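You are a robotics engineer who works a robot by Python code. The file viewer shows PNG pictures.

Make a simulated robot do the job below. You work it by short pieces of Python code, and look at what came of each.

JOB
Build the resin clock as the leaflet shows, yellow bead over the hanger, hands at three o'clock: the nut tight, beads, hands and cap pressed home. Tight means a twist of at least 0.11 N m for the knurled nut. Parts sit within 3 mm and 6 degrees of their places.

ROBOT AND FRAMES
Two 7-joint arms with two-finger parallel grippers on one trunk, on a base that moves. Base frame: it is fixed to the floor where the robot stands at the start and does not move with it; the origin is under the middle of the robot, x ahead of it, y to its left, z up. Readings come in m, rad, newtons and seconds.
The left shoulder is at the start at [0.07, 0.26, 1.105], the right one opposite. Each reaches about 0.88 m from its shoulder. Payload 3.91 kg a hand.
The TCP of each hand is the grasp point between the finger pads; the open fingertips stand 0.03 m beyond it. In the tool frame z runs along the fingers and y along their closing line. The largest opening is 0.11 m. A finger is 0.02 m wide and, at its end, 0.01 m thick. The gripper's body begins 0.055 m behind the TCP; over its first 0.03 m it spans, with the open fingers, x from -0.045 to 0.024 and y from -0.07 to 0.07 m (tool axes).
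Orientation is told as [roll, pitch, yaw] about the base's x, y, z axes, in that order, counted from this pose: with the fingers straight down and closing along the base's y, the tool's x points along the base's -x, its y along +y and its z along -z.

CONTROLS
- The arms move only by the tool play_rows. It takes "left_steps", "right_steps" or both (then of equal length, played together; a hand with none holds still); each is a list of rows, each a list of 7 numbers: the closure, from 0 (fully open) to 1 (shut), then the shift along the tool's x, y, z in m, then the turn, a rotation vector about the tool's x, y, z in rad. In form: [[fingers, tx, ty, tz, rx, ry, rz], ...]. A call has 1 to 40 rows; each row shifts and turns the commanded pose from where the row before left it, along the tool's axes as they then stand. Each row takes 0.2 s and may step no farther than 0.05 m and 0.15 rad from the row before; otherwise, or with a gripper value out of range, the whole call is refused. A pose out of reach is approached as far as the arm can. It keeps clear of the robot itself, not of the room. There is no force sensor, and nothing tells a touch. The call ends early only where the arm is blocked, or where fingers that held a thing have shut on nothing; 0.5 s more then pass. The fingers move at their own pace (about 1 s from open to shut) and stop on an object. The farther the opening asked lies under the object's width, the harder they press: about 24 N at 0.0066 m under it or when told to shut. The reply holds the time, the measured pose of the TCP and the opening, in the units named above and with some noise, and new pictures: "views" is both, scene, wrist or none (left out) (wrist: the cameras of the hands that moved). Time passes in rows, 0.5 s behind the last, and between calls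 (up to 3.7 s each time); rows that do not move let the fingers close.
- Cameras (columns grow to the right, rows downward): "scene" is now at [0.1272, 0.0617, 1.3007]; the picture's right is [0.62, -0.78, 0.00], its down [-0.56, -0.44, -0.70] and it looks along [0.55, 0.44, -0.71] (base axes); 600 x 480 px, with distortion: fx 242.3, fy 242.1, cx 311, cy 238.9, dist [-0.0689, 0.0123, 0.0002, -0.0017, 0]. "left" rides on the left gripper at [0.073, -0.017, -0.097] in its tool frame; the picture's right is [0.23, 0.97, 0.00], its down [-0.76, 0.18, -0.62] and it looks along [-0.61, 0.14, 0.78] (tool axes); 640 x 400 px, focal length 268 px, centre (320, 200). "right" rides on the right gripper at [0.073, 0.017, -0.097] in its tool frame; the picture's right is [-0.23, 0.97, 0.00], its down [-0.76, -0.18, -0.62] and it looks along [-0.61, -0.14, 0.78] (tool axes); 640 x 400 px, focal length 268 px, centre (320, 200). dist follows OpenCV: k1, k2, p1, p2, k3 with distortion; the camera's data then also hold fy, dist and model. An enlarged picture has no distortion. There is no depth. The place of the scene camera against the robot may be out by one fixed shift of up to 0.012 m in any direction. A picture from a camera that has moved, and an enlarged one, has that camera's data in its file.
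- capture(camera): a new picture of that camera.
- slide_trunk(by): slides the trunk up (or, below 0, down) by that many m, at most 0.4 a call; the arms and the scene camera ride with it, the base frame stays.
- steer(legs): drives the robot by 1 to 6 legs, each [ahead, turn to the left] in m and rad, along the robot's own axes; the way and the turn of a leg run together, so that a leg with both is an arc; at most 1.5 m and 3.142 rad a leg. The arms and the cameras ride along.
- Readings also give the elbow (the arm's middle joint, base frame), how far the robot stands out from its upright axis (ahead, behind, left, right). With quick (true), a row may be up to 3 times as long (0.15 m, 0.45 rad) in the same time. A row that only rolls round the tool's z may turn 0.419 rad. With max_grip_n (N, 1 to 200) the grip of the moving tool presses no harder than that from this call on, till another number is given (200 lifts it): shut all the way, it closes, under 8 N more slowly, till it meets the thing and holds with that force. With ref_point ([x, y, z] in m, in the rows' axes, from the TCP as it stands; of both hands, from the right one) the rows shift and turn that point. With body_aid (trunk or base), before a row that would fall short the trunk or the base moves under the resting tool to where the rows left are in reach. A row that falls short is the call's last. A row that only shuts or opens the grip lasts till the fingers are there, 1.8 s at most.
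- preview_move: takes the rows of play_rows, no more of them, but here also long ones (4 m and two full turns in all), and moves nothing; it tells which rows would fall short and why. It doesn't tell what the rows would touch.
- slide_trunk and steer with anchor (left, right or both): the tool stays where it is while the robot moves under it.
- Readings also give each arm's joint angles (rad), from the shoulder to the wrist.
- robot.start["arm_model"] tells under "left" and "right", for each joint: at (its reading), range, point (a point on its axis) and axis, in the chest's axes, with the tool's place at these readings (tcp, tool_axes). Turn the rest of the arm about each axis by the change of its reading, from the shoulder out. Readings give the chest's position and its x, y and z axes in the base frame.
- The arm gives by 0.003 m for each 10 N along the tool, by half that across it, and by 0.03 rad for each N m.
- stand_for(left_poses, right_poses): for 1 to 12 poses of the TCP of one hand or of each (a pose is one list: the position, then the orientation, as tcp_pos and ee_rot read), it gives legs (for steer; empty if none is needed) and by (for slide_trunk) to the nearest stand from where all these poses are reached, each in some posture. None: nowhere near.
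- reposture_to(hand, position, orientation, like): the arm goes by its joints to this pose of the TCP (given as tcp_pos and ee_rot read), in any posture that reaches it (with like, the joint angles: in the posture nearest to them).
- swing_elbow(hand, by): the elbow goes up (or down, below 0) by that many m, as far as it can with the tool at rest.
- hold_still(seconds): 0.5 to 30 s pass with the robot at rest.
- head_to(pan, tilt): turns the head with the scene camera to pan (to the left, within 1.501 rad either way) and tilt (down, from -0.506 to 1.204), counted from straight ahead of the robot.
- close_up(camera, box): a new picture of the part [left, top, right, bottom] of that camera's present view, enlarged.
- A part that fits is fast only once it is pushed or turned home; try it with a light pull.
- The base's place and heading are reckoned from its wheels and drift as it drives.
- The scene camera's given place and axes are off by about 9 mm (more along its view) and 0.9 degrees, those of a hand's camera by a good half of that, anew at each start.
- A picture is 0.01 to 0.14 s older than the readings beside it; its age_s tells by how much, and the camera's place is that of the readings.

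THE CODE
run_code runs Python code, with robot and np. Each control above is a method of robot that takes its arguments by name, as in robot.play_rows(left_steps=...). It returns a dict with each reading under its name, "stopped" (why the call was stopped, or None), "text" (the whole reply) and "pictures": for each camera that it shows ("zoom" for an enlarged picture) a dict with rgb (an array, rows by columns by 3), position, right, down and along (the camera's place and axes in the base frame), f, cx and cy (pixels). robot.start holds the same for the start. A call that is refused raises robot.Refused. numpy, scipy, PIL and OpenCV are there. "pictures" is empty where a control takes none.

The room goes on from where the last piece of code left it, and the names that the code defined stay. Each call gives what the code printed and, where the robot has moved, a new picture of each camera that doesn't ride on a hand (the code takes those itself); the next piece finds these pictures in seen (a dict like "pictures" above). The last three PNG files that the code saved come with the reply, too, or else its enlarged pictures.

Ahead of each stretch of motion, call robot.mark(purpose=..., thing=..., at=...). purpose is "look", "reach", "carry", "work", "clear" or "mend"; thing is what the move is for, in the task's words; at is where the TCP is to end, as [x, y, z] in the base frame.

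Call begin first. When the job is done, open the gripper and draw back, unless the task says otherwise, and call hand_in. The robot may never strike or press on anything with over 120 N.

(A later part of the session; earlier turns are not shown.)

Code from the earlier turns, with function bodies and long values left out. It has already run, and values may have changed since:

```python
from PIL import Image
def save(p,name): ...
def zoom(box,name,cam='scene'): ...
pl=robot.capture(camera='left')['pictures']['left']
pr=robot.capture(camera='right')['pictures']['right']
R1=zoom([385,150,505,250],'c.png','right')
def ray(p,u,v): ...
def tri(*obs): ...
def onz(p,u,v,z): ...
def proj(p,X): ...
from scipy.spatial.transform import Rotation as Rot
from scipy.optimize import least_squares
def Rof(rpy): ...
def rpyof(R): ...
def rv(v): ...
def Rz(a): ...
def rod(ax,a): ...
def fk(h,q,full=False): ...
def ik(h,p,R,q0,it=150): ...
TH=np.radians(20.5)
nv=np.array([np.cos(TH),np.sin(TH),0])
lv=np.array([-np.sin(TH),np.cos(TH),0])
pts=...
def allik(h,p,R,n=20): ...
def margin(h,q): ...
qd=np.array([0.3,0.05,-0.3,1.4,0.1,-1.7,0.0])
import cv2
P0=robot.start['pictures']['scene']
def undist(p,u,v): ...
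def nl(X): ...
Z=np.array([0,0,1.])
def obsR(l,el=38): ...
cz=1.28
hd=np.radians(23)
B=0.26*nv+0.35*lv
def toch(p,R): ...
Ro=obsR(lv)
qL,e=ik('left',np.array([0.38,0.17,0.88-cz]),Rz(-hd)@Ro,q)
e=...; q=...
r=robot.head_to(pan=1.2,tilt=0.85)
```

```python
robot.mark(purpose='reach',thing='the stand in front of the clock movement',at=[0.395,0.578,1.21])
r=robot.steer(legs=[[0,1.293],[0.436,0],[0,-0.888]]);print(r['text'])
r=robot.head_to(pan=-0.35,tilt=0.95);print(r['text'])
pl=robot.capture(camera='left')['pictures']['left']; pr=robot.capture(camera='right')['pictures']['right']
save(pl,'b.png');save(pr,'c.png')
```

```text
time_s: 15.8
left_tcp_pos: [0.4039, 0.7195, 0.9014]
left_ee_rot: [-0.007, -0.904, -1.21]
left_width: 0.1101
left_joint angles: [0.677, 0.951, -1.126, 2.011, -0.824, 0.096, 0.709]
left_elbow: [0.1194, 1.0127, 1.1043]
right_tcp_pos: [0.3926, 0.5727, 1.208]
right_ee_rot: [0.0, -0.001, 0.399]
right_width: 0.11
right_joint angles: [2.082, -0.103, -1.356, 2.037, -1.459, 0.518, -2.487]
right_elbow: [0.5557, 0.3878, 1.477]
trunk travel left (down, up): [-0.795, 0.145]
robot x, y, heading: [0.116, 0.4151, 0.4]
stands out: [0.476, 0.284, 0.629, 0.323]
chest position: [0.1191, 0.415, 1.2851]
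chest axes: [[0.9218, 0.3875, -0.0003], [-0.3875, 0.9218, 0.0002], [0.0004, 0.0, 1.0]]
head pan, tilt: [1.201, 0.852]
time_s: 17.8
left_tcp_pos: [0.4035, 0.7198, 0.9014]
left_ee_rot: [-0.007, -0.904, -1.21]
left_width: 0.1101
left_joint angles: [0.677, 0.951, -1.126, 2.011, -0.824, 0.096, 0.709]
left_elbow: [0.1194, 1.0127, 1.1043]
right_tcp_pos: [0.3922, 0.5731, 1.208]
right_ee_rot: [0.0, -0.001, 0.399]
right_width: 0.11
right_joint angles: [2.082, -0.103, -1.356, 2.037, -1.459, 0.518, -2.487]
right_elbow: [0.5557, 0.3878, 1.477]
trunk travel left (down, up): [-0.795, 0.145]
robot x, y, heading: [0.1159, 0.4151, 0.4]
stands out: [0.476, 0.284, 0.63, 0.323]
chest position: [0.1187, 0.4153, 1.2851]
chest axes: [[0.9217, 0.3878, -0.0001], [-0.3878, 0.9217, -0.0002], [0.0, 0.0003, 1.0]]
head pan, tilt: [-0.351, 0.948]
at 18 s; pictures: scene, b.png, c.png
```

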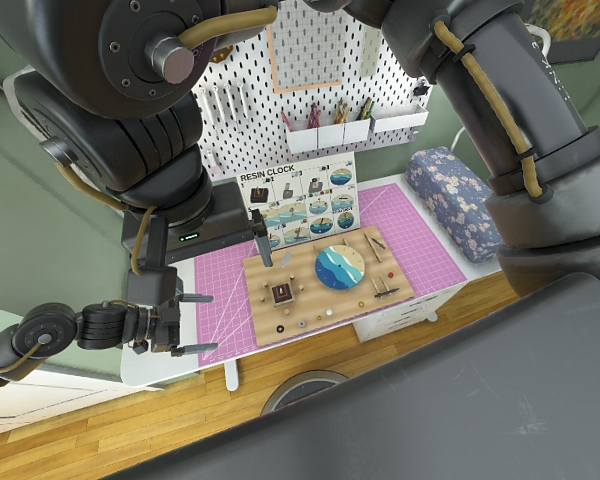

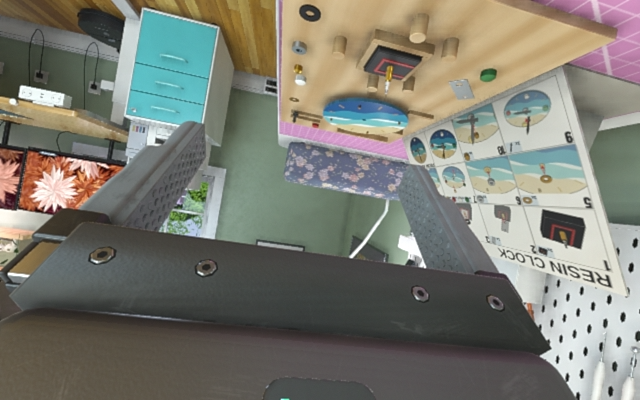

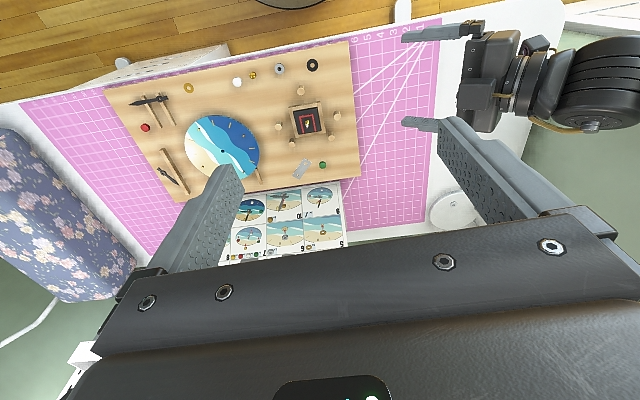

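```python
S6=zoom([238,215,418,359],'a.png'); R3=zoom([95,35,365,210],'b.png','right'); L3=zoom([280,0,510,144],'c.png','left')
r=robot.capture(camera='right');print(r.keys(),r['text'])
for i in range(5):
    p=robot.capture(camera='right')['pictures']['right'];print(p['position'],p['along'],p['right'])
```

```text
dict_keys(['stopped', 'text', 'taken', 'pictures']) taken
[0.3186 0.5607 1.307 ] [ 0.6139  0.1032 -0.7826] [-0.1682  0.9857 -0.0019]
[0.3186 0.5607 1.307 ] [ 0.6139  0.1032 -0.7826] [-0.1682  0.9857 -0.0019]
[0.3186 0.5607 1.307 ] [ 0.6139  0.1032 -0.7826] [-0.1682  0.9857 -0.0019]
[0.3186 0.5607 1.307 ] [ 0.6139  0.1032 -0.7826] [-0.1682  0.9857 -0.0019]
[0.3186 0.5607 1.307 ] [ 0.6139  0.1032 -0.7826] [-0.1682  0.9857 -0.0019]
at 18 s; pictures: a.png, b.png, c.png
```

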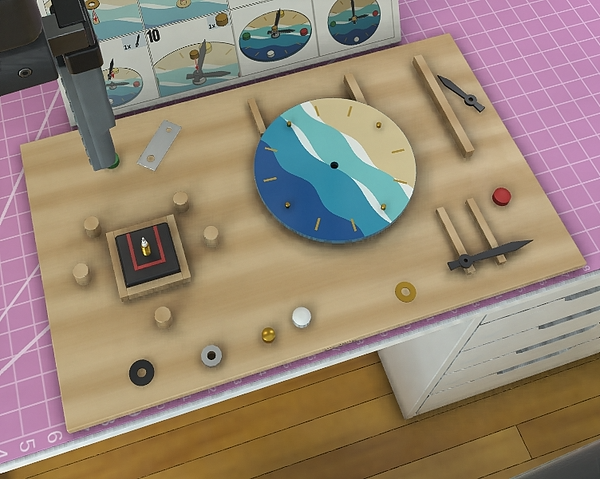

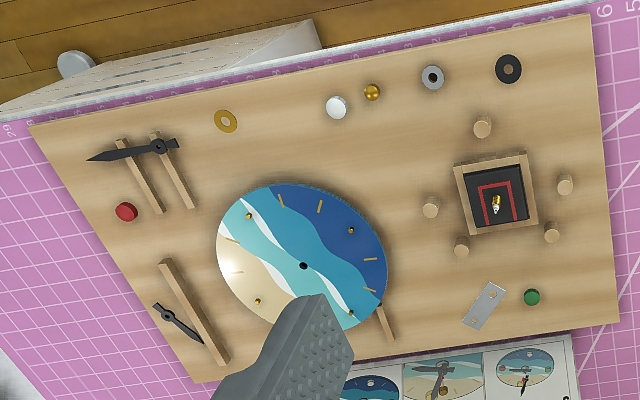

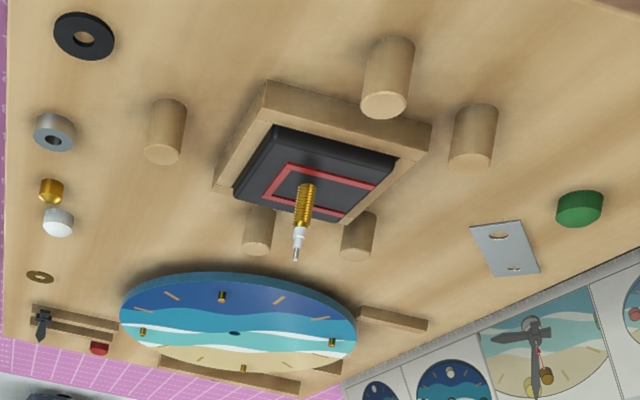

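```python
print('tip',tri((S6,143,238),(R3,495,214),(L3,296,261)))
print('rubber',tri((S6,141,372),(R3,508,69),(L3,84,38)))
print('nut',tri((S6,211,355),(R3,432,77),(L3,53,140)))
print('hole',tri((S6,334,165),(R3,303,265),(L3,235,334)))
print('hanger',tri((S6,151,159),(R3,492,294),(L3,499,235)),tri((S6,168,129),(R3,475,321),(L3,514,269)))
print('brass',tri((S6,405,292),(R3,225,121),(L3,40,277)))
for p,c in ((S6,[(67,430),(586,262),(449,34),(21,144)]),(R3,[(589,14),(28,126),(195,384),(619,323)])):
    c=[onz(p,u,v,0.712) for u,v in c];print(np.array(c));d=c[0]-c[1];print(np.degrees(np.arctan2(-d[0],d[1])))
zoom([315,90,415,152],'a.png','left');
```

```text
tip (array([0.5632, 0.56  , 0.7523]), [0.0099, 0.0116, 0.0037])
rubber (array([0.4471, 0.5536, 0.7043]), [0.0113, 0.0116, 0.0046])
nut (array([0.4641, 0.4878, 0.7098]), [0.0108, 0.0112, 0.0045])
hole (array([0.6724, 0.3661, 0.7171]), [0.0087, 0.0106, 0.0039])
hanger (array([0.6831, 0.5706, 0.6982]), [0.0095, 0.0119, 0.0037]) (array([0.7222, 0.5552, 0.6991]), [0.0095, 0.0125, 0.0047])
brass (array([0.5373, 0.2971, 0.7031]), [0.0094, 0.0105, 0.0045])
[[0.3971 0.6028 0.712 ]
 [0.5793 0.1043 0.712 ]
 [0.8718 0.2113 0.712 ]
 [0.6903 0.7068 0.712 ]]
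20.087760416103098
[[0.3911 0.626  0.712 ]
 [0.5684 0.1296 0.712 ]
 [0.8664 0.2332 0.712 ]
 [0.6882 0.7321 0.712 ]]
19.65036619410532
at 18 s; pictures: a.png
```

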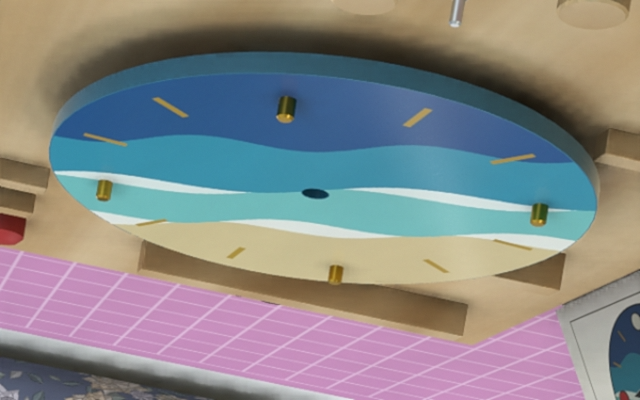

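```python
TH=np.radians(19.9)
nv=np.array([np.cos(TH),np.sin(TH),0]);lv=np.array([-np.sin(TH),np.cos(TH),0])
from scipy.spatial.transform import Slerp
last={'left_tcp_pos':[0.4035,0.7198,0.9014],'left_ee_rot':[-0.007,-0.904,-1.21],'right_tcp_pos':[0.3922,0.5731,1.208],'right_ee_rot':[0,-0.001,0.399]}
def meas(h): return np.array(last[h+'_tcp_pos'],float),Rof(last[h+'_ee_rot'])
cmd={h:meas(h) for h in ('left','right')};grip={'left':0.,'right':0.}
def g_of(w): return float(np.clip(1-w/0.11,0,1))
def path(h,wps,v=0.03,w=0.12,smooth=2,start=None):
    """wps: list of (p,R,g[,v]); dense poses, corners and ends eased by a box filter"""
    p,R=start if start else cmd[h];g=grip[h];Rs=R.copy();L=[]
    P=[np.r_[p,0,g]];keys=[R]
    for i,wp in enumerate(wps):
        p1=np.array(wp[0],float);R1=R if wp[1] is None else wp[1];g1=g if wp[2] is None else wp[2];vv=wp[3] if len(wp)>3 else v
        a=np.linalg.norm(Rot.from_matrix(R.T@R1).as_rotvec())
        n=max(1,int(np.ceil(max(np.linalg.norm(p1-p)/vv,a/w)-1e-6)))
        for k in range(1,n+1): P.append(np.r_[p+(p1-p)*k/n,i+k/n,g+(g1-g)*k/n])
        keys.append(R1);p,R,g=p1,R1,g1
    P=np.array(P)
    if smooth>1:
        Q=np.vstack([[P[0]]*(smooth-1),P,[P[-1]]*(smooth-1)])
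        P=np.array([Q[i:i+smooth].mean(0) for i in range(len(Q)-smooth+1)])
    sl=Slerp(range(len(keys)),Rot.from_matrix(np.array(keys)))
    return [(x[:3],sl(np.clip(x[3],0,len(keys)-1)).as_matrix(),float(np.clip(x[4],0,1))) for x in P[1:]]
def rows_of(h,poses):
    p,R=cmd[h];out=[]
    for p1,R1,g in poses:
        out.append([g]+(R.T@(p1-p)).tolist()+Rot.from_matrix(R.T@R1).as_rotvec().tolist());p,R=p1,R1
    return out
def report(h):
    p,R=meas(h);print(h,'t',last.get('time_s'),'pos',p,'err mm',((p-cmd[h][0])*1000).round(1),'rot',last[h+'_ee_rot'],'rerr',Rot.from_matrix(R@cmd[h][1].T).as_rotvec().round(3),'w',last.get(h+'_width'),'q',last.get(h+'_joint angles'),'chest',last.get('chest position'),'STOP' if last.get('stopped') else '',last.get('stopped') or '')
def play(h,poses,**kw):
    rows=rows_of(h,poses)
    r=robot.play_rows(**{h+'_steps':rows},**kw);last.update(r)
    cmd[h]=(poses[-1][0].copy(),poses[-1][1].copy());grip[h]=poses[-1][2];report(h)
    if r['stopped']: print(r['text'])
    return r
def go(h,wps,v=0.03,w=0.12,smooth=2,**kw): return play(h,path(h,wps,v,w,smooth),**kw)
def prev(h,wps,v=0.03,w=0.12,smooth=2): print(robot.preview_move(**{h+'_steps':rows_of(h,path(h,wps,v,w,smooth))})['text'])
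Ro=obsR(lv)
pc=np.array([0.565,0.56,0.812])+0.32*lv
pL=pc-Ro@np.array([0.073,-0.017,-0.097]);print(pL,nl(pL))
prev('left',[(pL,Ro,0)])
robot.mark(purpose='look',thing='the shaft of the clock movement',at=pL.tolist())
go('left',[(pL,Ro,0)])
pl=robot.capture(camera='left')['pictures']['left']
Image.fromarray(pl['rgb'][::-1,::-1]).save('a.png')
```

```text
[0.5134 0.7525 0.8098] [0.739 0.533 0.81 ]
every row is in reach
left t 19.5 pos [0.5137 0.7519 0.8093] err mm [ 0.3 -0.6 -0.5] rot [0.002, -0.91, -1.224] rerr [-0.002 -0.002  0.001] w 0.1101 q [0.798, 0.644, -1.227, 1.325, -0.878, 0.316, 0.389] chest [0.1186, 0.4152, 1.2851]
at 20 s; pictures: scene, a.png
```

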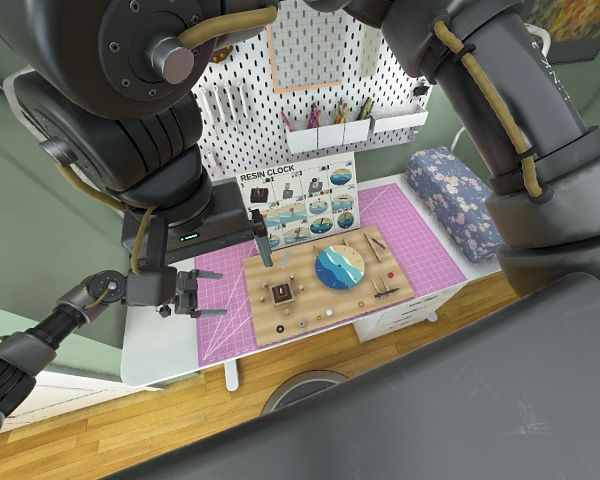

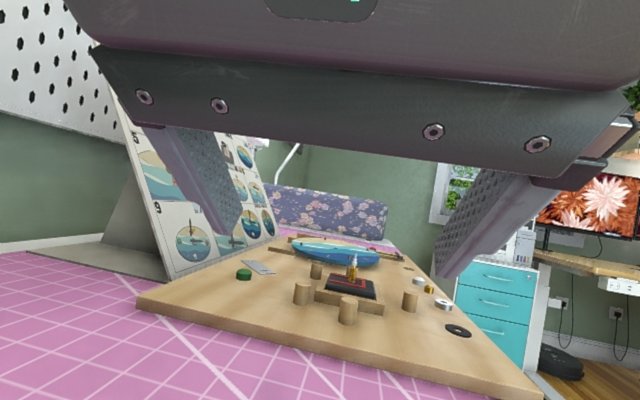

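```python
def cap(cam): return robot.capture(camera=cam)['pictures'][cam]
def zat(cam,X,k=6,n=1,base=None):
    """enlarged picture centred on the point X"""
    p=base or cap(cam);H,W=p['rgb'].shape[:2]
    u,v=proj(p,X) if len(X)==3 else X
    w,h=W/k,H/k;u=np.clip(u,w/2,W-w/2);v=np.clip(v,h/2,H-h/2)
    box=[float(u-w/2),float(v-h/2),float(u+w/2),float(v+h/2)]
    zs=[robot.close_up(camera=cam,box=box)['pictures']['zoom'] for i in range(n)]
    z=dict(zs[0]);z['rgb']=np.mean([a['rgb'] for a in zs],0).round().astype(np.uint8);z['cam']=cam
    return z
def upright(p,X,f=3000,W=900,H=600,up=None):
    a=np.asarray(X,float)-p['position'];a/=np.linalg.norm(a);rt=np.cross(a,Z if up is None else up);rt/=np.linalg.norm(rt);dn=np.cross(a,rt)
    K1=np.array([[p['f'],0,p['cx']-.5],[0,p['f'],p['cy']-.5],[0,0,1]]);K2=np.array([[f,0,W/2-.5],[0,f,H/2-.5],[0,0,1]])
    Hm=K1@np.array([p['right'],p['down'],p['along']])@np.array([rt,dn,a]).T@np.linalg.inv(K2)
    im=cv2.warpPerspective(np.ascontiguousarray(p['rgb']),Hm,(W,H),flags=cv2.INTER_CUBIC|cv2.WARP_INVERSE_MAP)
    return dict(rgb=im,position=p['position'],right=rt,down=dn,along=a,f=f,cx=W/2,cy=H/2,src=p)
X=[0.672,0.366,0.715];L4=zat('left',X,5.5,3);save(upright(L4,X,2300),'a.png')
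X=[0.565,0.56,0.73];L5=zat('left',X,6,3);save(upright(L5,X,2600),'b.png')
```

```text
at 20 s; pictures: a.png, b.png
```

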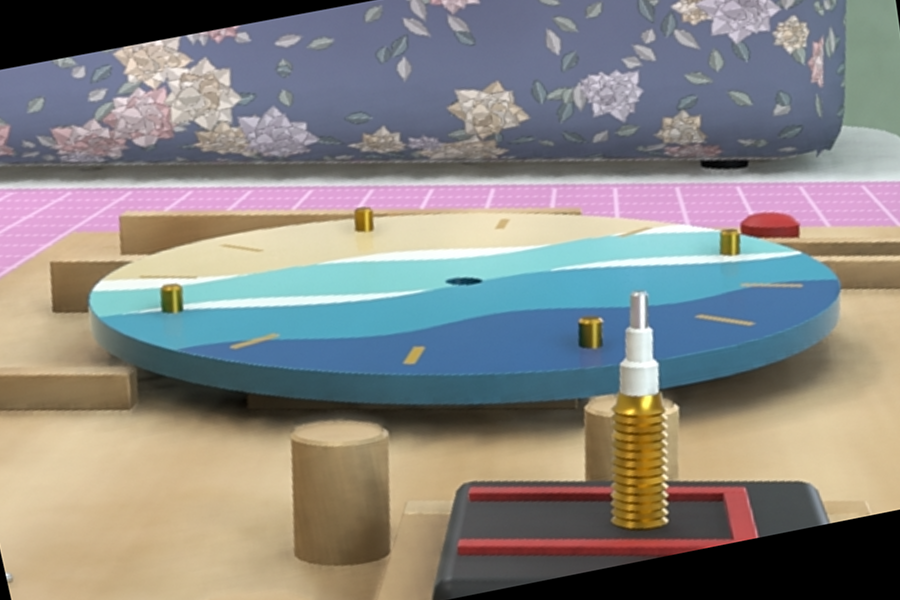

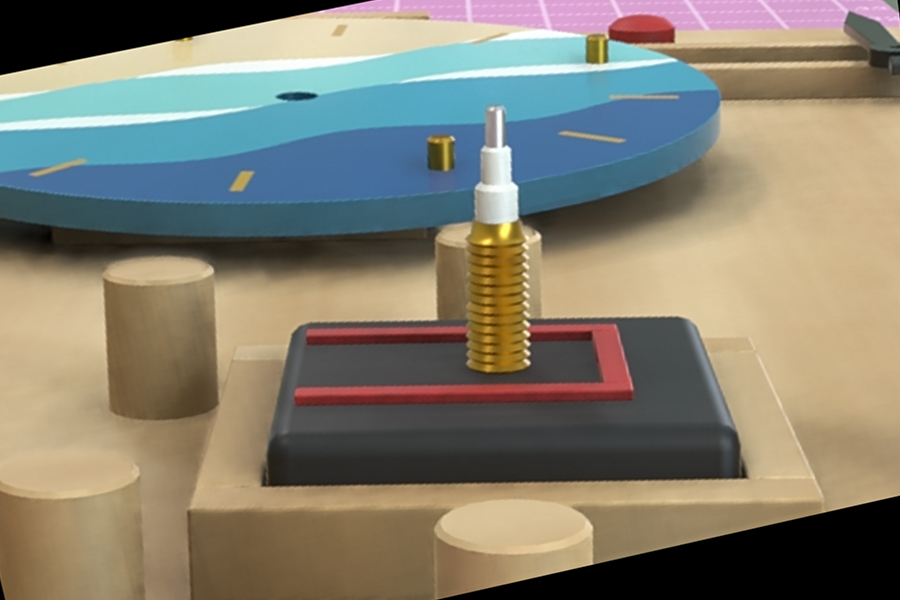

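```python
B=np.array([0.1186,0.4152,0]);cz=1.2851;hd=0.3982
p1=np.array([0.575,0.51,0.865]);R1_=Rof([0,-0.15,TH])
q,e=ik('right',*toch(p1,R1_),qd);print(q,e,nl(p1))
# far views, kept for the calibration
V={}
V['r0']=[zat('right',X,6,2) for X in ([0.565,0.56,0.73],[0.69,0.58,0.70],[0.46,0.50,0.70],[0.672,0.366,0.715],[0.56,0.27,0.70])]
if e<1e-3:
    robot.mark(purpose='reach',thing='hanger',at=p1.tolist())
    r=robot.reposture_to(hand='right',position=p1.tolist(),orientation=rpyof(R1_).tolist(),like=q.tolist());last.update(r);cmd['right']=(p1,R1_);report('right');report('left')
    pr=cap('right');save(pr,'a.png')
```

```text
[ 0.3151  0.0671 -0.713   1.8653  0.3907 -1.9808  0.3892] 2.61745742497421e-16 [0.714 0.284 0.865]
right t 24.0 pos [0.5748 0.5101 0.865 ] err mm [-0.2  0.1  0. ] rot [0.0, -0.148, 0.347] rerr [-0.001  0.002 -0.   ] w 0.11 q [0.309, 0.061, -0.696, 1.866, 0.368, -1.979, 0.396] chest [0.1187, 0.4152, 1.2849]  
left t 24.0 pos [0.5136 0.7518 0.8093] err mm [ 0.2 -0.7 -0.5] rot [0.002, -0.91, -1.224] rerr [-0.002 -0.002  0.001] w 0.1101 q [0.798, 0.646, -1.227, 1.33, -0.878, 0.312, 0.391] chest [0.1187, 0.4152, 1.2849]
at 24 s; pictures: scene, a.png
```

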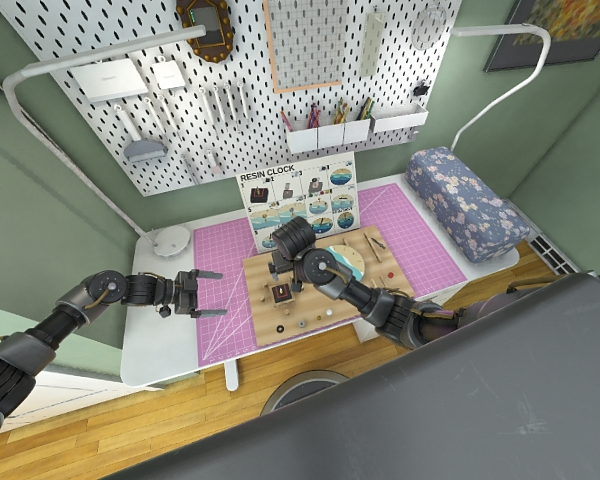

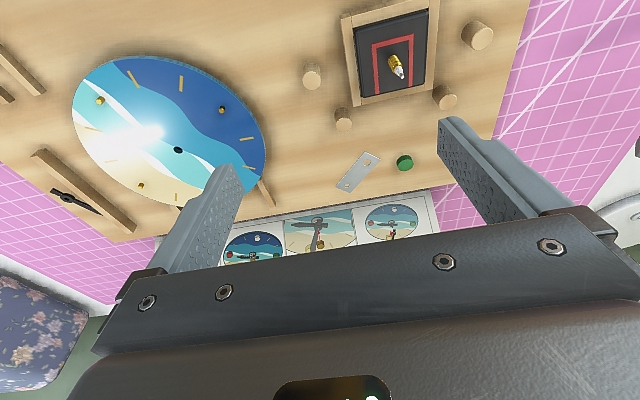

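```python
import time
def mosaic(cam,k=5,rows=4,cols=None):
    base=cap(cam);H,W=base['rgb'].shape[:2];w,h=W//k,H//k
    im=cv2.resize(base['rgb'],(W*k,H*k),interpolation=cv2.INTER_CUBIC);ps=[]
    for j in range(rows):
        for i in (cols or range(k)):
            z=robot.close_up(camera=cam,box=[i*w,j*h,(i+1)*w,(j+1)*h])['pictures']['zoom']
            assert abs(z['cx']+i*W-base['cx']*k)<0.2 and abs(z['cy']+j*H-base['cy']*k)<0.2,(z['cx'],z['cy'],i,j)
            im[j*H:(j+1)*H,i*W:(i+1)*W]=z['rgb'];ps.append(z['position'])
    m=dict(z);m.update(rgb=im,cx=base['cx']*k,cy=base['cy']*k,cam=cam,tcp=meas(cam))
    return m
t=time.time();M1=mosaic('right');print(time.time()-t,{k:v for k,v in M1.items() if k!='rgb'})
def crop(p,u,v,w=300,h=200,s=3,name=None,marks=None,grid=50):
    u0,v0=int(u-w/2),int(v-h/2)
    im=cv2.warpAffine(np.ascontiguousarray(p['rgb']),np.array([[s,0,-u0*s+(s-1)/2],[0,s,-v0*s+(s-1)/2]],float),(int(w*s),int(h*s)),flags=cv2.INTER_CUBIC)
    q=dict(p);q.update(rgb=im,f=p['f']*s,cx=(p['cx']-u0)*s,cy=(p['cy']-v0)*s)
    if name: save(q,name)
    return q
A1=crop(M1,1850,850,450,300,2,'a.png');A2=crop(M1,1980,300,450,400,2,'b.png');A3=crop(M1,1750,900,1800,900,0.6,'c.png')
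```

```text
12.805097818374634 {'position': array([0.4883, 0.4959, 0.9525]), 'right': array([-0.1195,  0.9923,  0.0334]), 'down': array([0.6834, 0.0577, 0.7278]), 'along': array([ 0.7202,  0.1098, -0.685 ]), 'f': 1342.7, 'cx': 1600.0, 'cy': 1000.0, 'age_s': 0.026, 'cam': 'right', 'tcp': (array([0.5748, 0.5101, 0.865 ]), array([[-0.9301, -0.3401,  0.1387],
       [-0.3364,  0.9404,  0.0501],
       [-0.1475, -0.    , -0.9891]]))}
at 24 s; pictures: a.png, b.png, c.png
```

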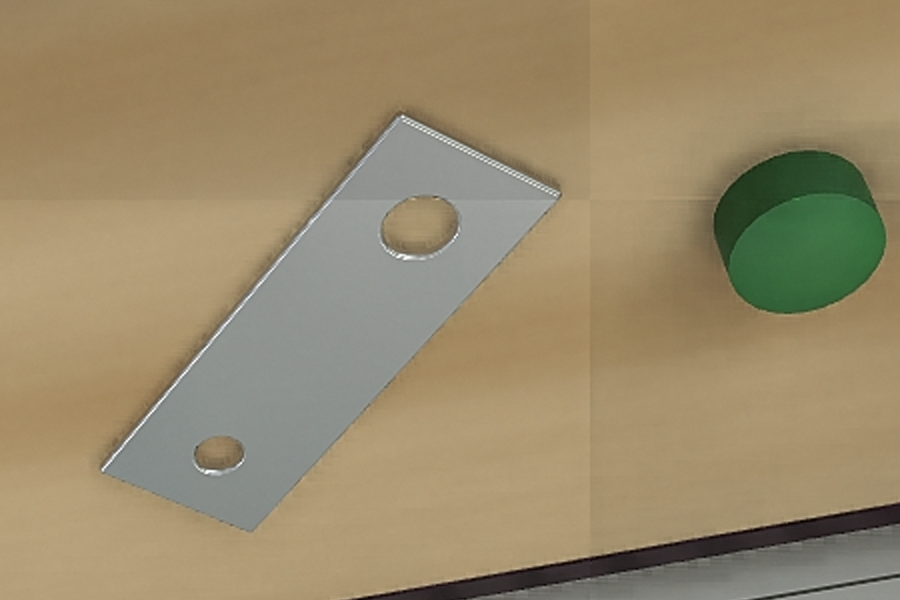

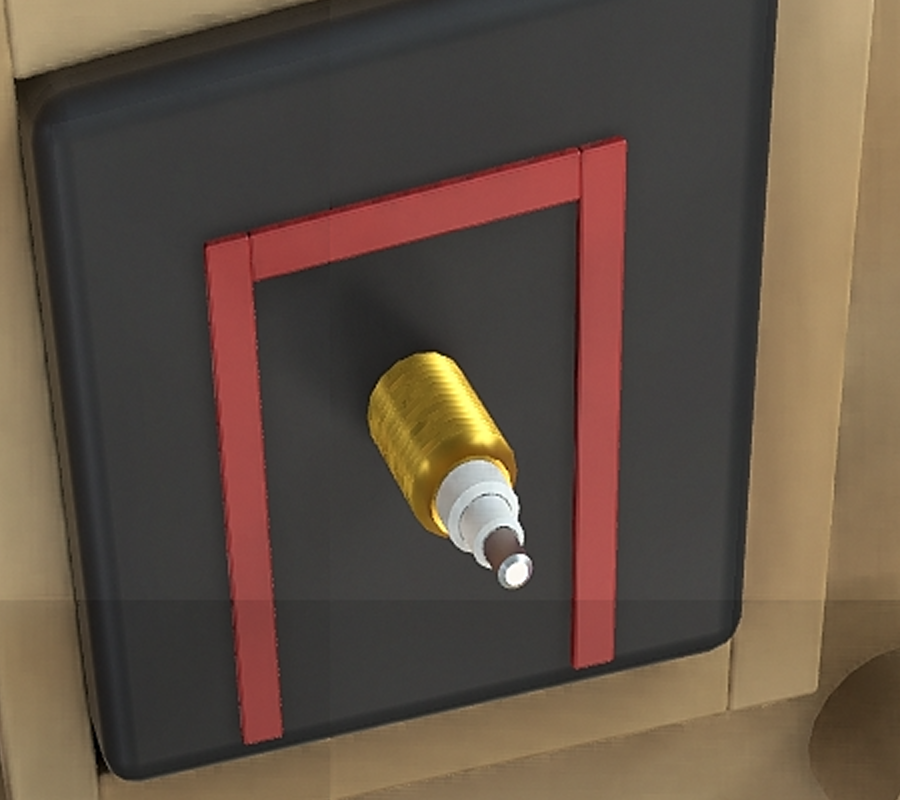

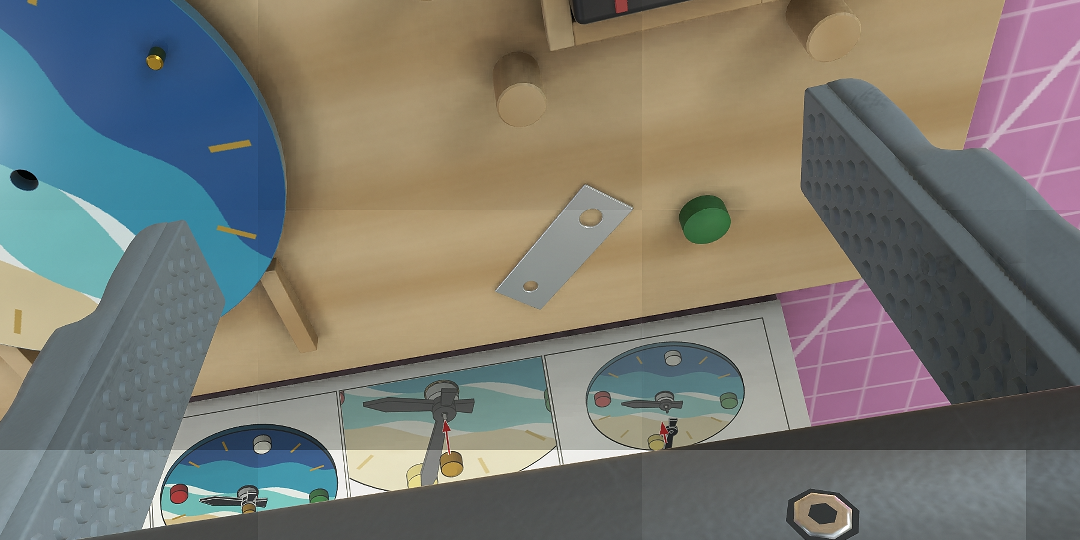

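```python
B1=crop(V['r0'][1],320,200,300,200,3,'a.png');B2=crop(V['r0'][0],300,200,300,260,3,'b.png')
F1=crop(M1,1150,900,250,250,2);F2=crop(M1,2260,670,250,250,2)
Image.fromarray(np.hstack([F1['rgb'],F2['rgb']])).save('c.png')
```

```text
at 24 s; pictures: a.png, b.png, c.png
```

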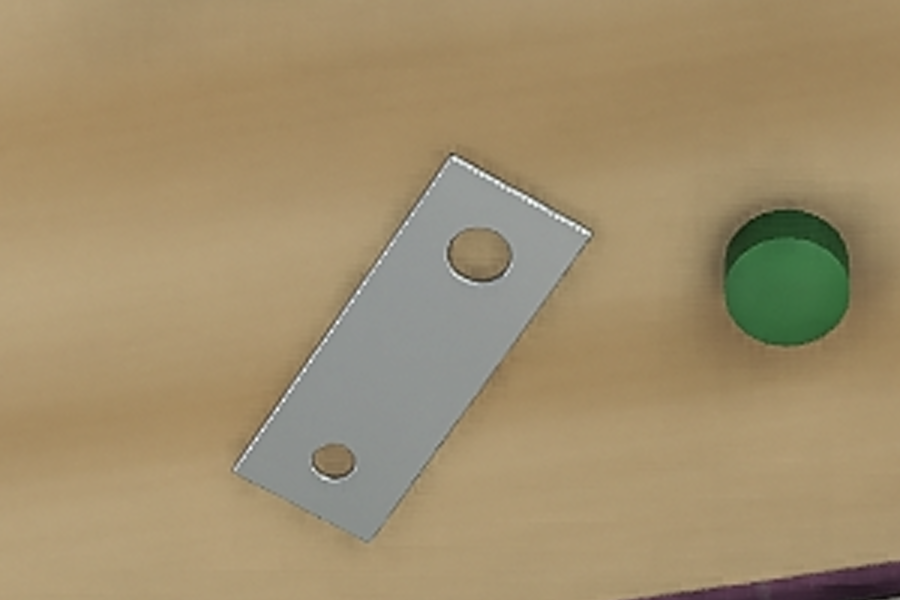

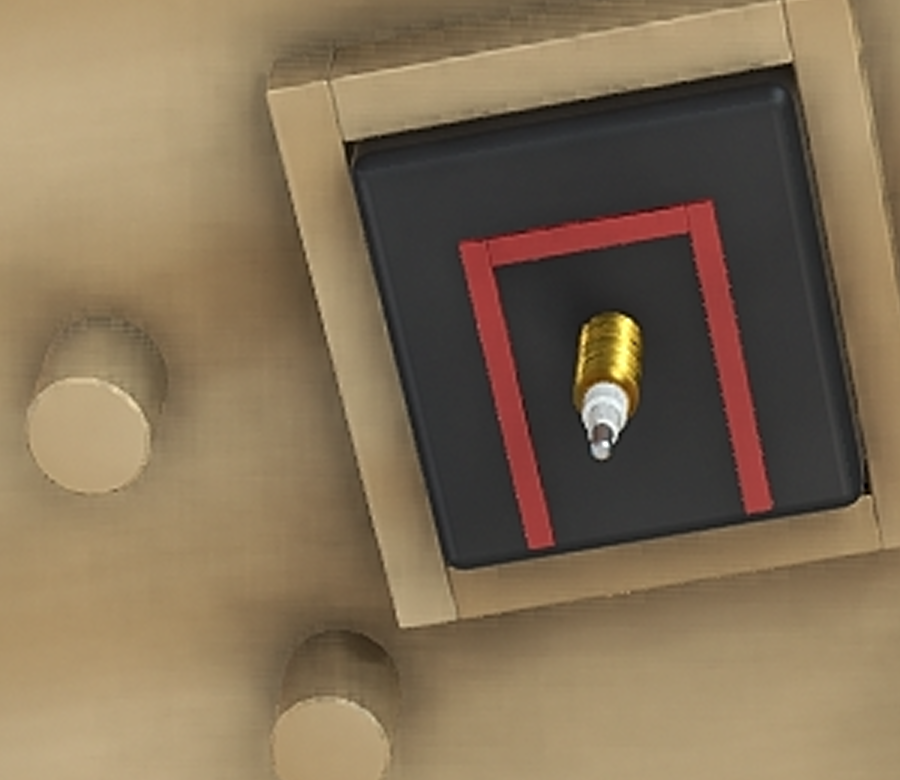

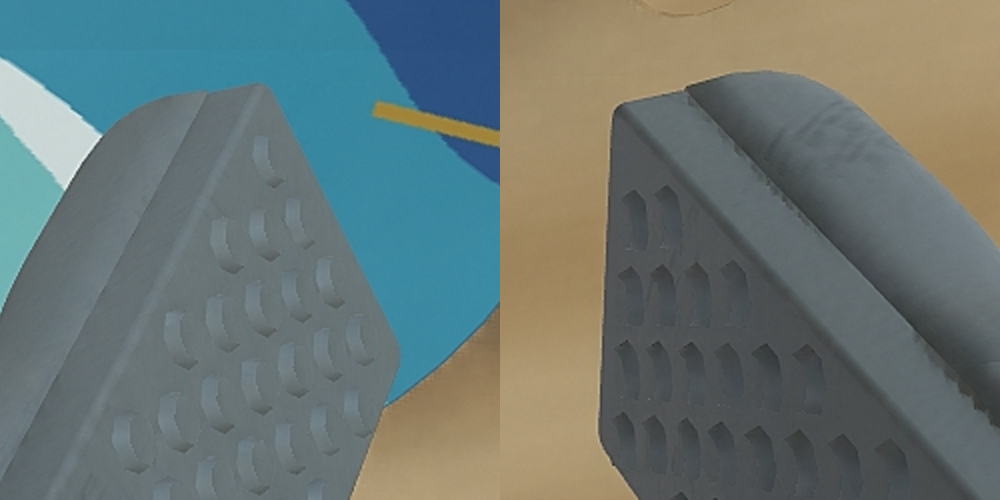

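```python
def CR(p):
    M=np.column_stack([p['right'],p['down'],p['along']]);u,s,vt=np.linalg.svd(M);return u@vt
# nominal mount (camera in tool axes), from the readings so far
def mount(p,pos,rot):
    R=Rof(rot);return R.T@(p['position']-np.array(pos)),R.T@CR(p)
ms=[mount(R1,robot.start['right_tcp_pos'],robot.start['right_ee_rot']),mount(R3,[0.3924,0.5729,1.208],[0,-0.001,0.399]),mount(M1,last['right_tcp_pos'],last['right_ee_rot'])]
for t,R in ms: print(t,Rot.from_matrix(R).as_rotvec())
MT={'right':np.mean([m[0] for m in ms],0)};MR={'right':Rot.from_matrix([m[1] for m in ms]).mean().as_matrix()}
def tool_of(p):
    p=p.get('src',p);R=CR(p)@MR['right'].T;return p['position']-R@MT['right'],R
OBS=[]   # (view id, cam, point name, position, axes, ray in nominal camera axes)
def add(vid,cam,p,**kw):
    s=p.get('src',p);C=CR(s)
    for k,(u,v) in kw.items():
        o,d=ray(p,u,v);OBS[:]=[x for x in OBS if not(x[0]==vid and x[2]==k)];OBS.append((vid,cam,k,o,C,C.T@d))
FOBS=[]
def addf(p,w,lst):
    C=CR(p)
    for sx,sy,u,v in lst: FOBS.append((sx,sy*w/2,C.T@ray(p,u,v)[1]))
addf(F1,0.110,[(1,-1,262,82),(-1,-1,403,357)]);addf(F2,0.110,[(1,1,113,102),(-1,1,98,445)])
add('r1','right',A1,hA=(401,118),hB=(561,197),hC=(251,532),hD=(101,471),hL=(420,229.5),hS=(219,456),green=(807,253))
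add('r0','right',B1,hA=(451,156),hB=(592,237),hC=(370,543),hD=(233,470),hL=(479.5,256),hS=(333.5,463),green=(787,292))
add('r1','right',A2,uA=(205,248),uB=(627,140),uC=(613,662),uD=(244,744),uE=(254,282),uF=(580,200),tip=(515,572),wC=(818,692))
add('r0','right',B2,uA=(459,244),uB=(711,202),uC=(774,509),uD=(528,550),uE=(493,267),uF=(691,233),tip=(600,450))
CAL={'right':(np.eye(3),np.zeros(3)),'left':(np.eye(3),np.zeros(3))};PT={};VW={}
def ba(show=True,sp=0.0003,sr=0.001):
    names=sorted({o[2] for o in OBS if sum(x[2]==o[2] for x in OBS)>1});views=sorted({o[0] for o in OBS})
    ob=[o for o in OBS if o[2] in names]
    X0=[]
    for n in names:
        A=np.zeros((3,3));b=np.zeros(3)
        for o in ob:
            if o[2]==n: d=o[4]@o[5];M=np.eye(3)-np.outer(d,d);A+=M;b+=M@o[3]
        X0.append(np.linalg.solve(A,b))
    ni=np.array([names.index(o[2]) for o in ob]);vi=np.array([views.index(o[0]) for o in ob]);ci=np.array([o[1]=='left' for o in ob],int)
    O=np.array([o[3] for o in ob]);C=np.array([o[4] for o in ob]);D=np.array([o[5] for o in ob]);nv_=len(views)
    def res(x,parts=False):
        c=x[:12].reshape(2,6);hw=x[12];vw=x[13:13+6*nv_].reshape(-1,6);X=x[13+6*nv_:].reshape(-1,3)
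        Y=Rot.from_rotvec(-vw[vi,3:]).apply(X[ni]-O-vw[vi,:3]);Y=np.einsum('nji,nj->ni',C,Y)-c[ci,:3];Y=Rot.from_rotvec(-c[ci,3:]).apply(Y)
        ds=np.linalg.norm(Y,axis=1)[:,None];e=(Y/ds-D)
        f=[]
        for sx,y,d in FOBS:
            Yf=rv(-c[0,3:])@(MR['right'].T@(np.array([sx*hw,y,0.03])-MT['right'])-c[0,:3]);f.append(Yf-d*np.linalg.norm(Yf))
        f=np.array(f)
        if parts: return e*ds,f
        lev=[]
        for grp in LEVEL:
            zz=[X[names.index(n),2] for n in grp if n in names]
            if len(zz)>1: lev+=list((np.array(zz)-np.mean(zz))/0.0001)
        return np.r_[(e*ds/(0.00005+0.0002*ds)).ravel(),f.ravel()/0.0002,c[:,:3].ravel()/0.004,c[:,3:].ravel()/0.008,(hw-0.01)/0.002,vw[:,:3].ravel()/sp,vw[:,3:].ravel()/sr,lev]
    x0=np.r_[np.zeros(12),0.01,np.zeros(6*nv_),np.ravel(X0)]
    s=least_squares(res,x0,x_scale=1e-3,loss='soft_l1',f_scale=2.);x=s.x
    sd=np.sqrt(np.diag(np.linalg.inv(s.jac.T@s.jac)))
    for i,h in enumerate(('right','left')): CAL[h]=(rv(x[6*i+3:6*i+6]),x[6*i:6*i+3])
    for i,v in enumerate(views): VW[v]=x[13+6*i:19+6*i]
    for i,n in enumerate(names): PT[n]=x[13+6*nv_+3*i:][:3]
    if show:
        print('cost',s.cost,'hw',x[12]);print('R',(x[:6]*1e3).round(1),(sd[:6]*1e3).round(1));print('L',(x[6:12]*1e3).round(1),(sd[6:12]*1e3).round(1))
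        for v in views: print(v,(VW[v]*1e3).round(2))
        e,f=res(x,True);print('finger res',(np.linalg.norm(f,axis=1)*1e3).round(2))
        for i,n in enumerate(names): print(n,PT[n],(sd[13+6*nv_+3*i:][:3]*1e3).round(1),(np.linalg.norm(e[ni==i],axis=1)*1e3).round(2))
LEVEL=[['hA','hB','hC','hD','hL','hS'],['uA','uB','uC','uD','uE','uF']]
def fix(p,vid=None):
    """picture with its calibrated pose"""
    s=p.get('src',p);C=CR(s);dR,dt=CAL[s['cam']];W=C@dR@C.T;off=C@dt
    if vid: W=rv(VW[vid][3:])@W;off=rv(VW[vid][3:])@off+VW[vid][:3]
    q=dict(p);q.update(position=s['position']+off,right=W@p['right'],down=W@p['down'],along=W@p['along']);return q
ba()
```

```text
[ 0.0727  0.0168 -0.0987] [-0.4769 -0.602   1.7231]
[ 0.0726  0.0174 -0.0991] [-0.4749 -0.6027  1.724 ]
[ 0.0723  0.0161 -0.0993] [-0.4772 -0.6017  1.7241]
cost 5.257394827275133 hw 0.009724039472297462
R [-6.5  0.4  1.3 -2.2 -0.4 -0.1] [0.3 0.3 0.3 2.  2.  1.8]
L [ 0. -0.  0. -0. -0.  0.] [4. 4. 4. 8. 8. 8.]
r0 [-0.02  0.   -0.01 -0.06  0.15 -0.12]
r1 [ 0.02 -0.    0.01  0.11 -0.16  0.12]
finger res [0.03 0.05 0.02 0.03]
green [0.6765 0.6205 0.712 ] [0.8 0.6 1. ] [0.03 0.08]
hA [0.6666 0.5705 0.7056] [0.7 0.6 1. ] [0.05 0.13]
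hB [0.676  0.5921 0.7055] [0.7 0.6 1. ] [0.05 0.11]
hC [0.7341 0.567  0.7055] [0.8 0.7 1. ] [0.06 0.14]
hD [0.7247 0.5455 0.7056] [0.8 0.6 1. ] [0.03 0.07]
hL [0.6822 0.5767 0.7056] [0.7 0.6 1. ] [0.06 0.16]
hS [0.7208 0.5601 0.7055] [0.8 0.6 1. ] [0.02 0.05]
tip [0.5632 0.5654 0.7552] [0.5 0.5 0.9] [0.01 0.03]
uA [0.5537 0.5451 0.723 ] [0.5 0.5 0.9] [0.03 0.12]
uB [0.543  0.5752 0.7231] [0.6 0.6 0.8] [0.04 0.13]
uC [0.5816 0.589  0.723 ] [0.6 0.6 0.8] [0.06 0.18]
uD [0.5922 0.5588 0.723 ] [0.6 0.5 0.9] [0.05 0.17]
uE [0.5557 0.5496 0.723 ] [0.5 0.5 0.9] [0.03 0.08]
uF [0.5473 0.5731 0.723 ] [0.6 0.6 0.8] [0.03 0.08]
at 24 s; pictures: none, as the robot has not moved
```

```python
ML1=mosaic('left')
U1=upright(ML1,[0.73,0.58,0.75],1400,1100,800);save(U1,'a.png')
A4=crop(M1,1800,1100,900,400,1.2,'b.png')
U2=upright(ML1,[0.69,0.58,0.708],6000,1000,400);save(U2,'c.png')
```

```text
at 24 s; pictures: a.png, b.png, c.png
```

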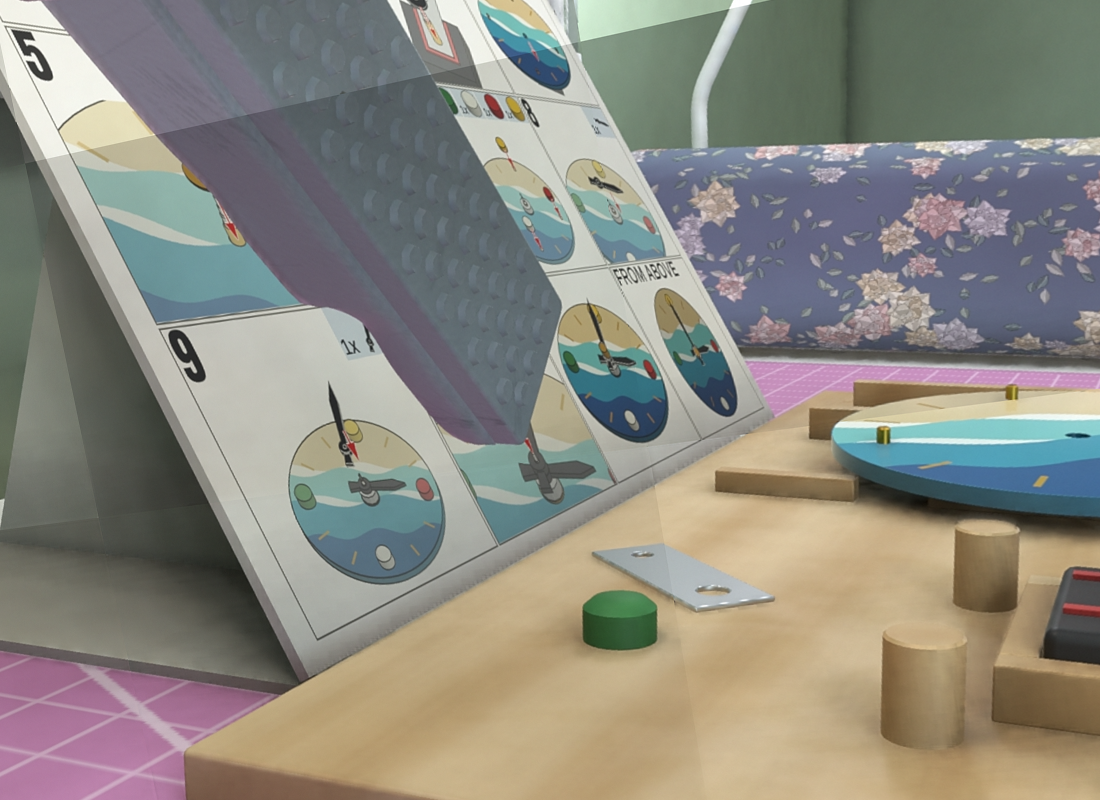

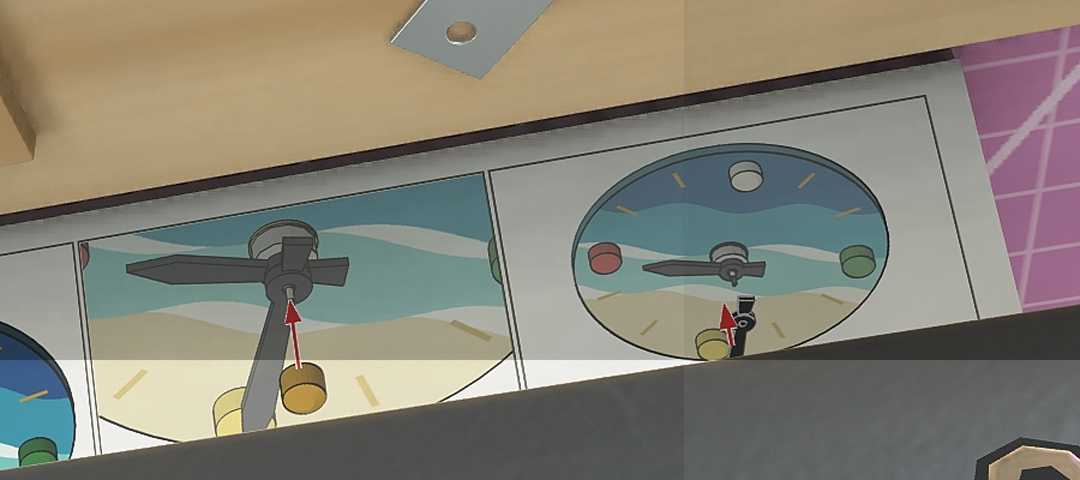

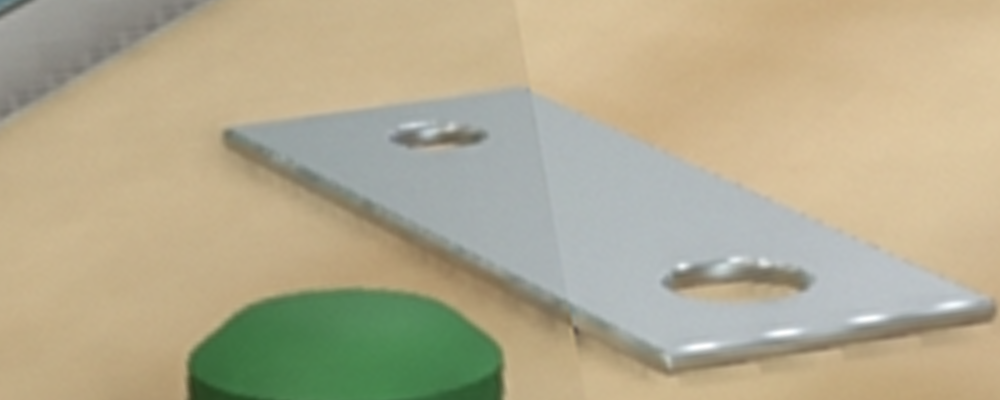

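```python
U3=upright(ML1,[0.565,0.565,0.732],5000,1100,800);save(U3,'a.png')
add('l1','left',U2,hA=(997,298),hB=(668,349),hC=(222,128),hD=(524,87),hL=(738,279),hS=(438,135))
add('l1','left',U1,leafA=(318,639),leafB=(496,546))
add('r1','right',A4,leafA=(925,96),leafB=(489,171))
ba(False)
print(nl(PT['leafA']),nl(PT['leafB']))
def onplane(p,u,v,X,n):
    o,d=ray(p,u,v);return o+d*((np.asarray(X)-o)@n)/(d@n)
for u,v in((160,329),(5,28)): print(nl(onplane(fix(U1),u,v,PT['leafA'],lv)))
D1=crop(M1,860,660,1000,800,1.1,'b.png')
D0=crop(V['r0'][3],320,200,560,400,2,'c.png')
```

```text
[0.916 0.38  0.704] [0.916 0.281 0.704]
[0.959 0.38  0.779]
[1.004 0.38  0.854]
at 24 s; pictures: a.png, b.png, c.png
```

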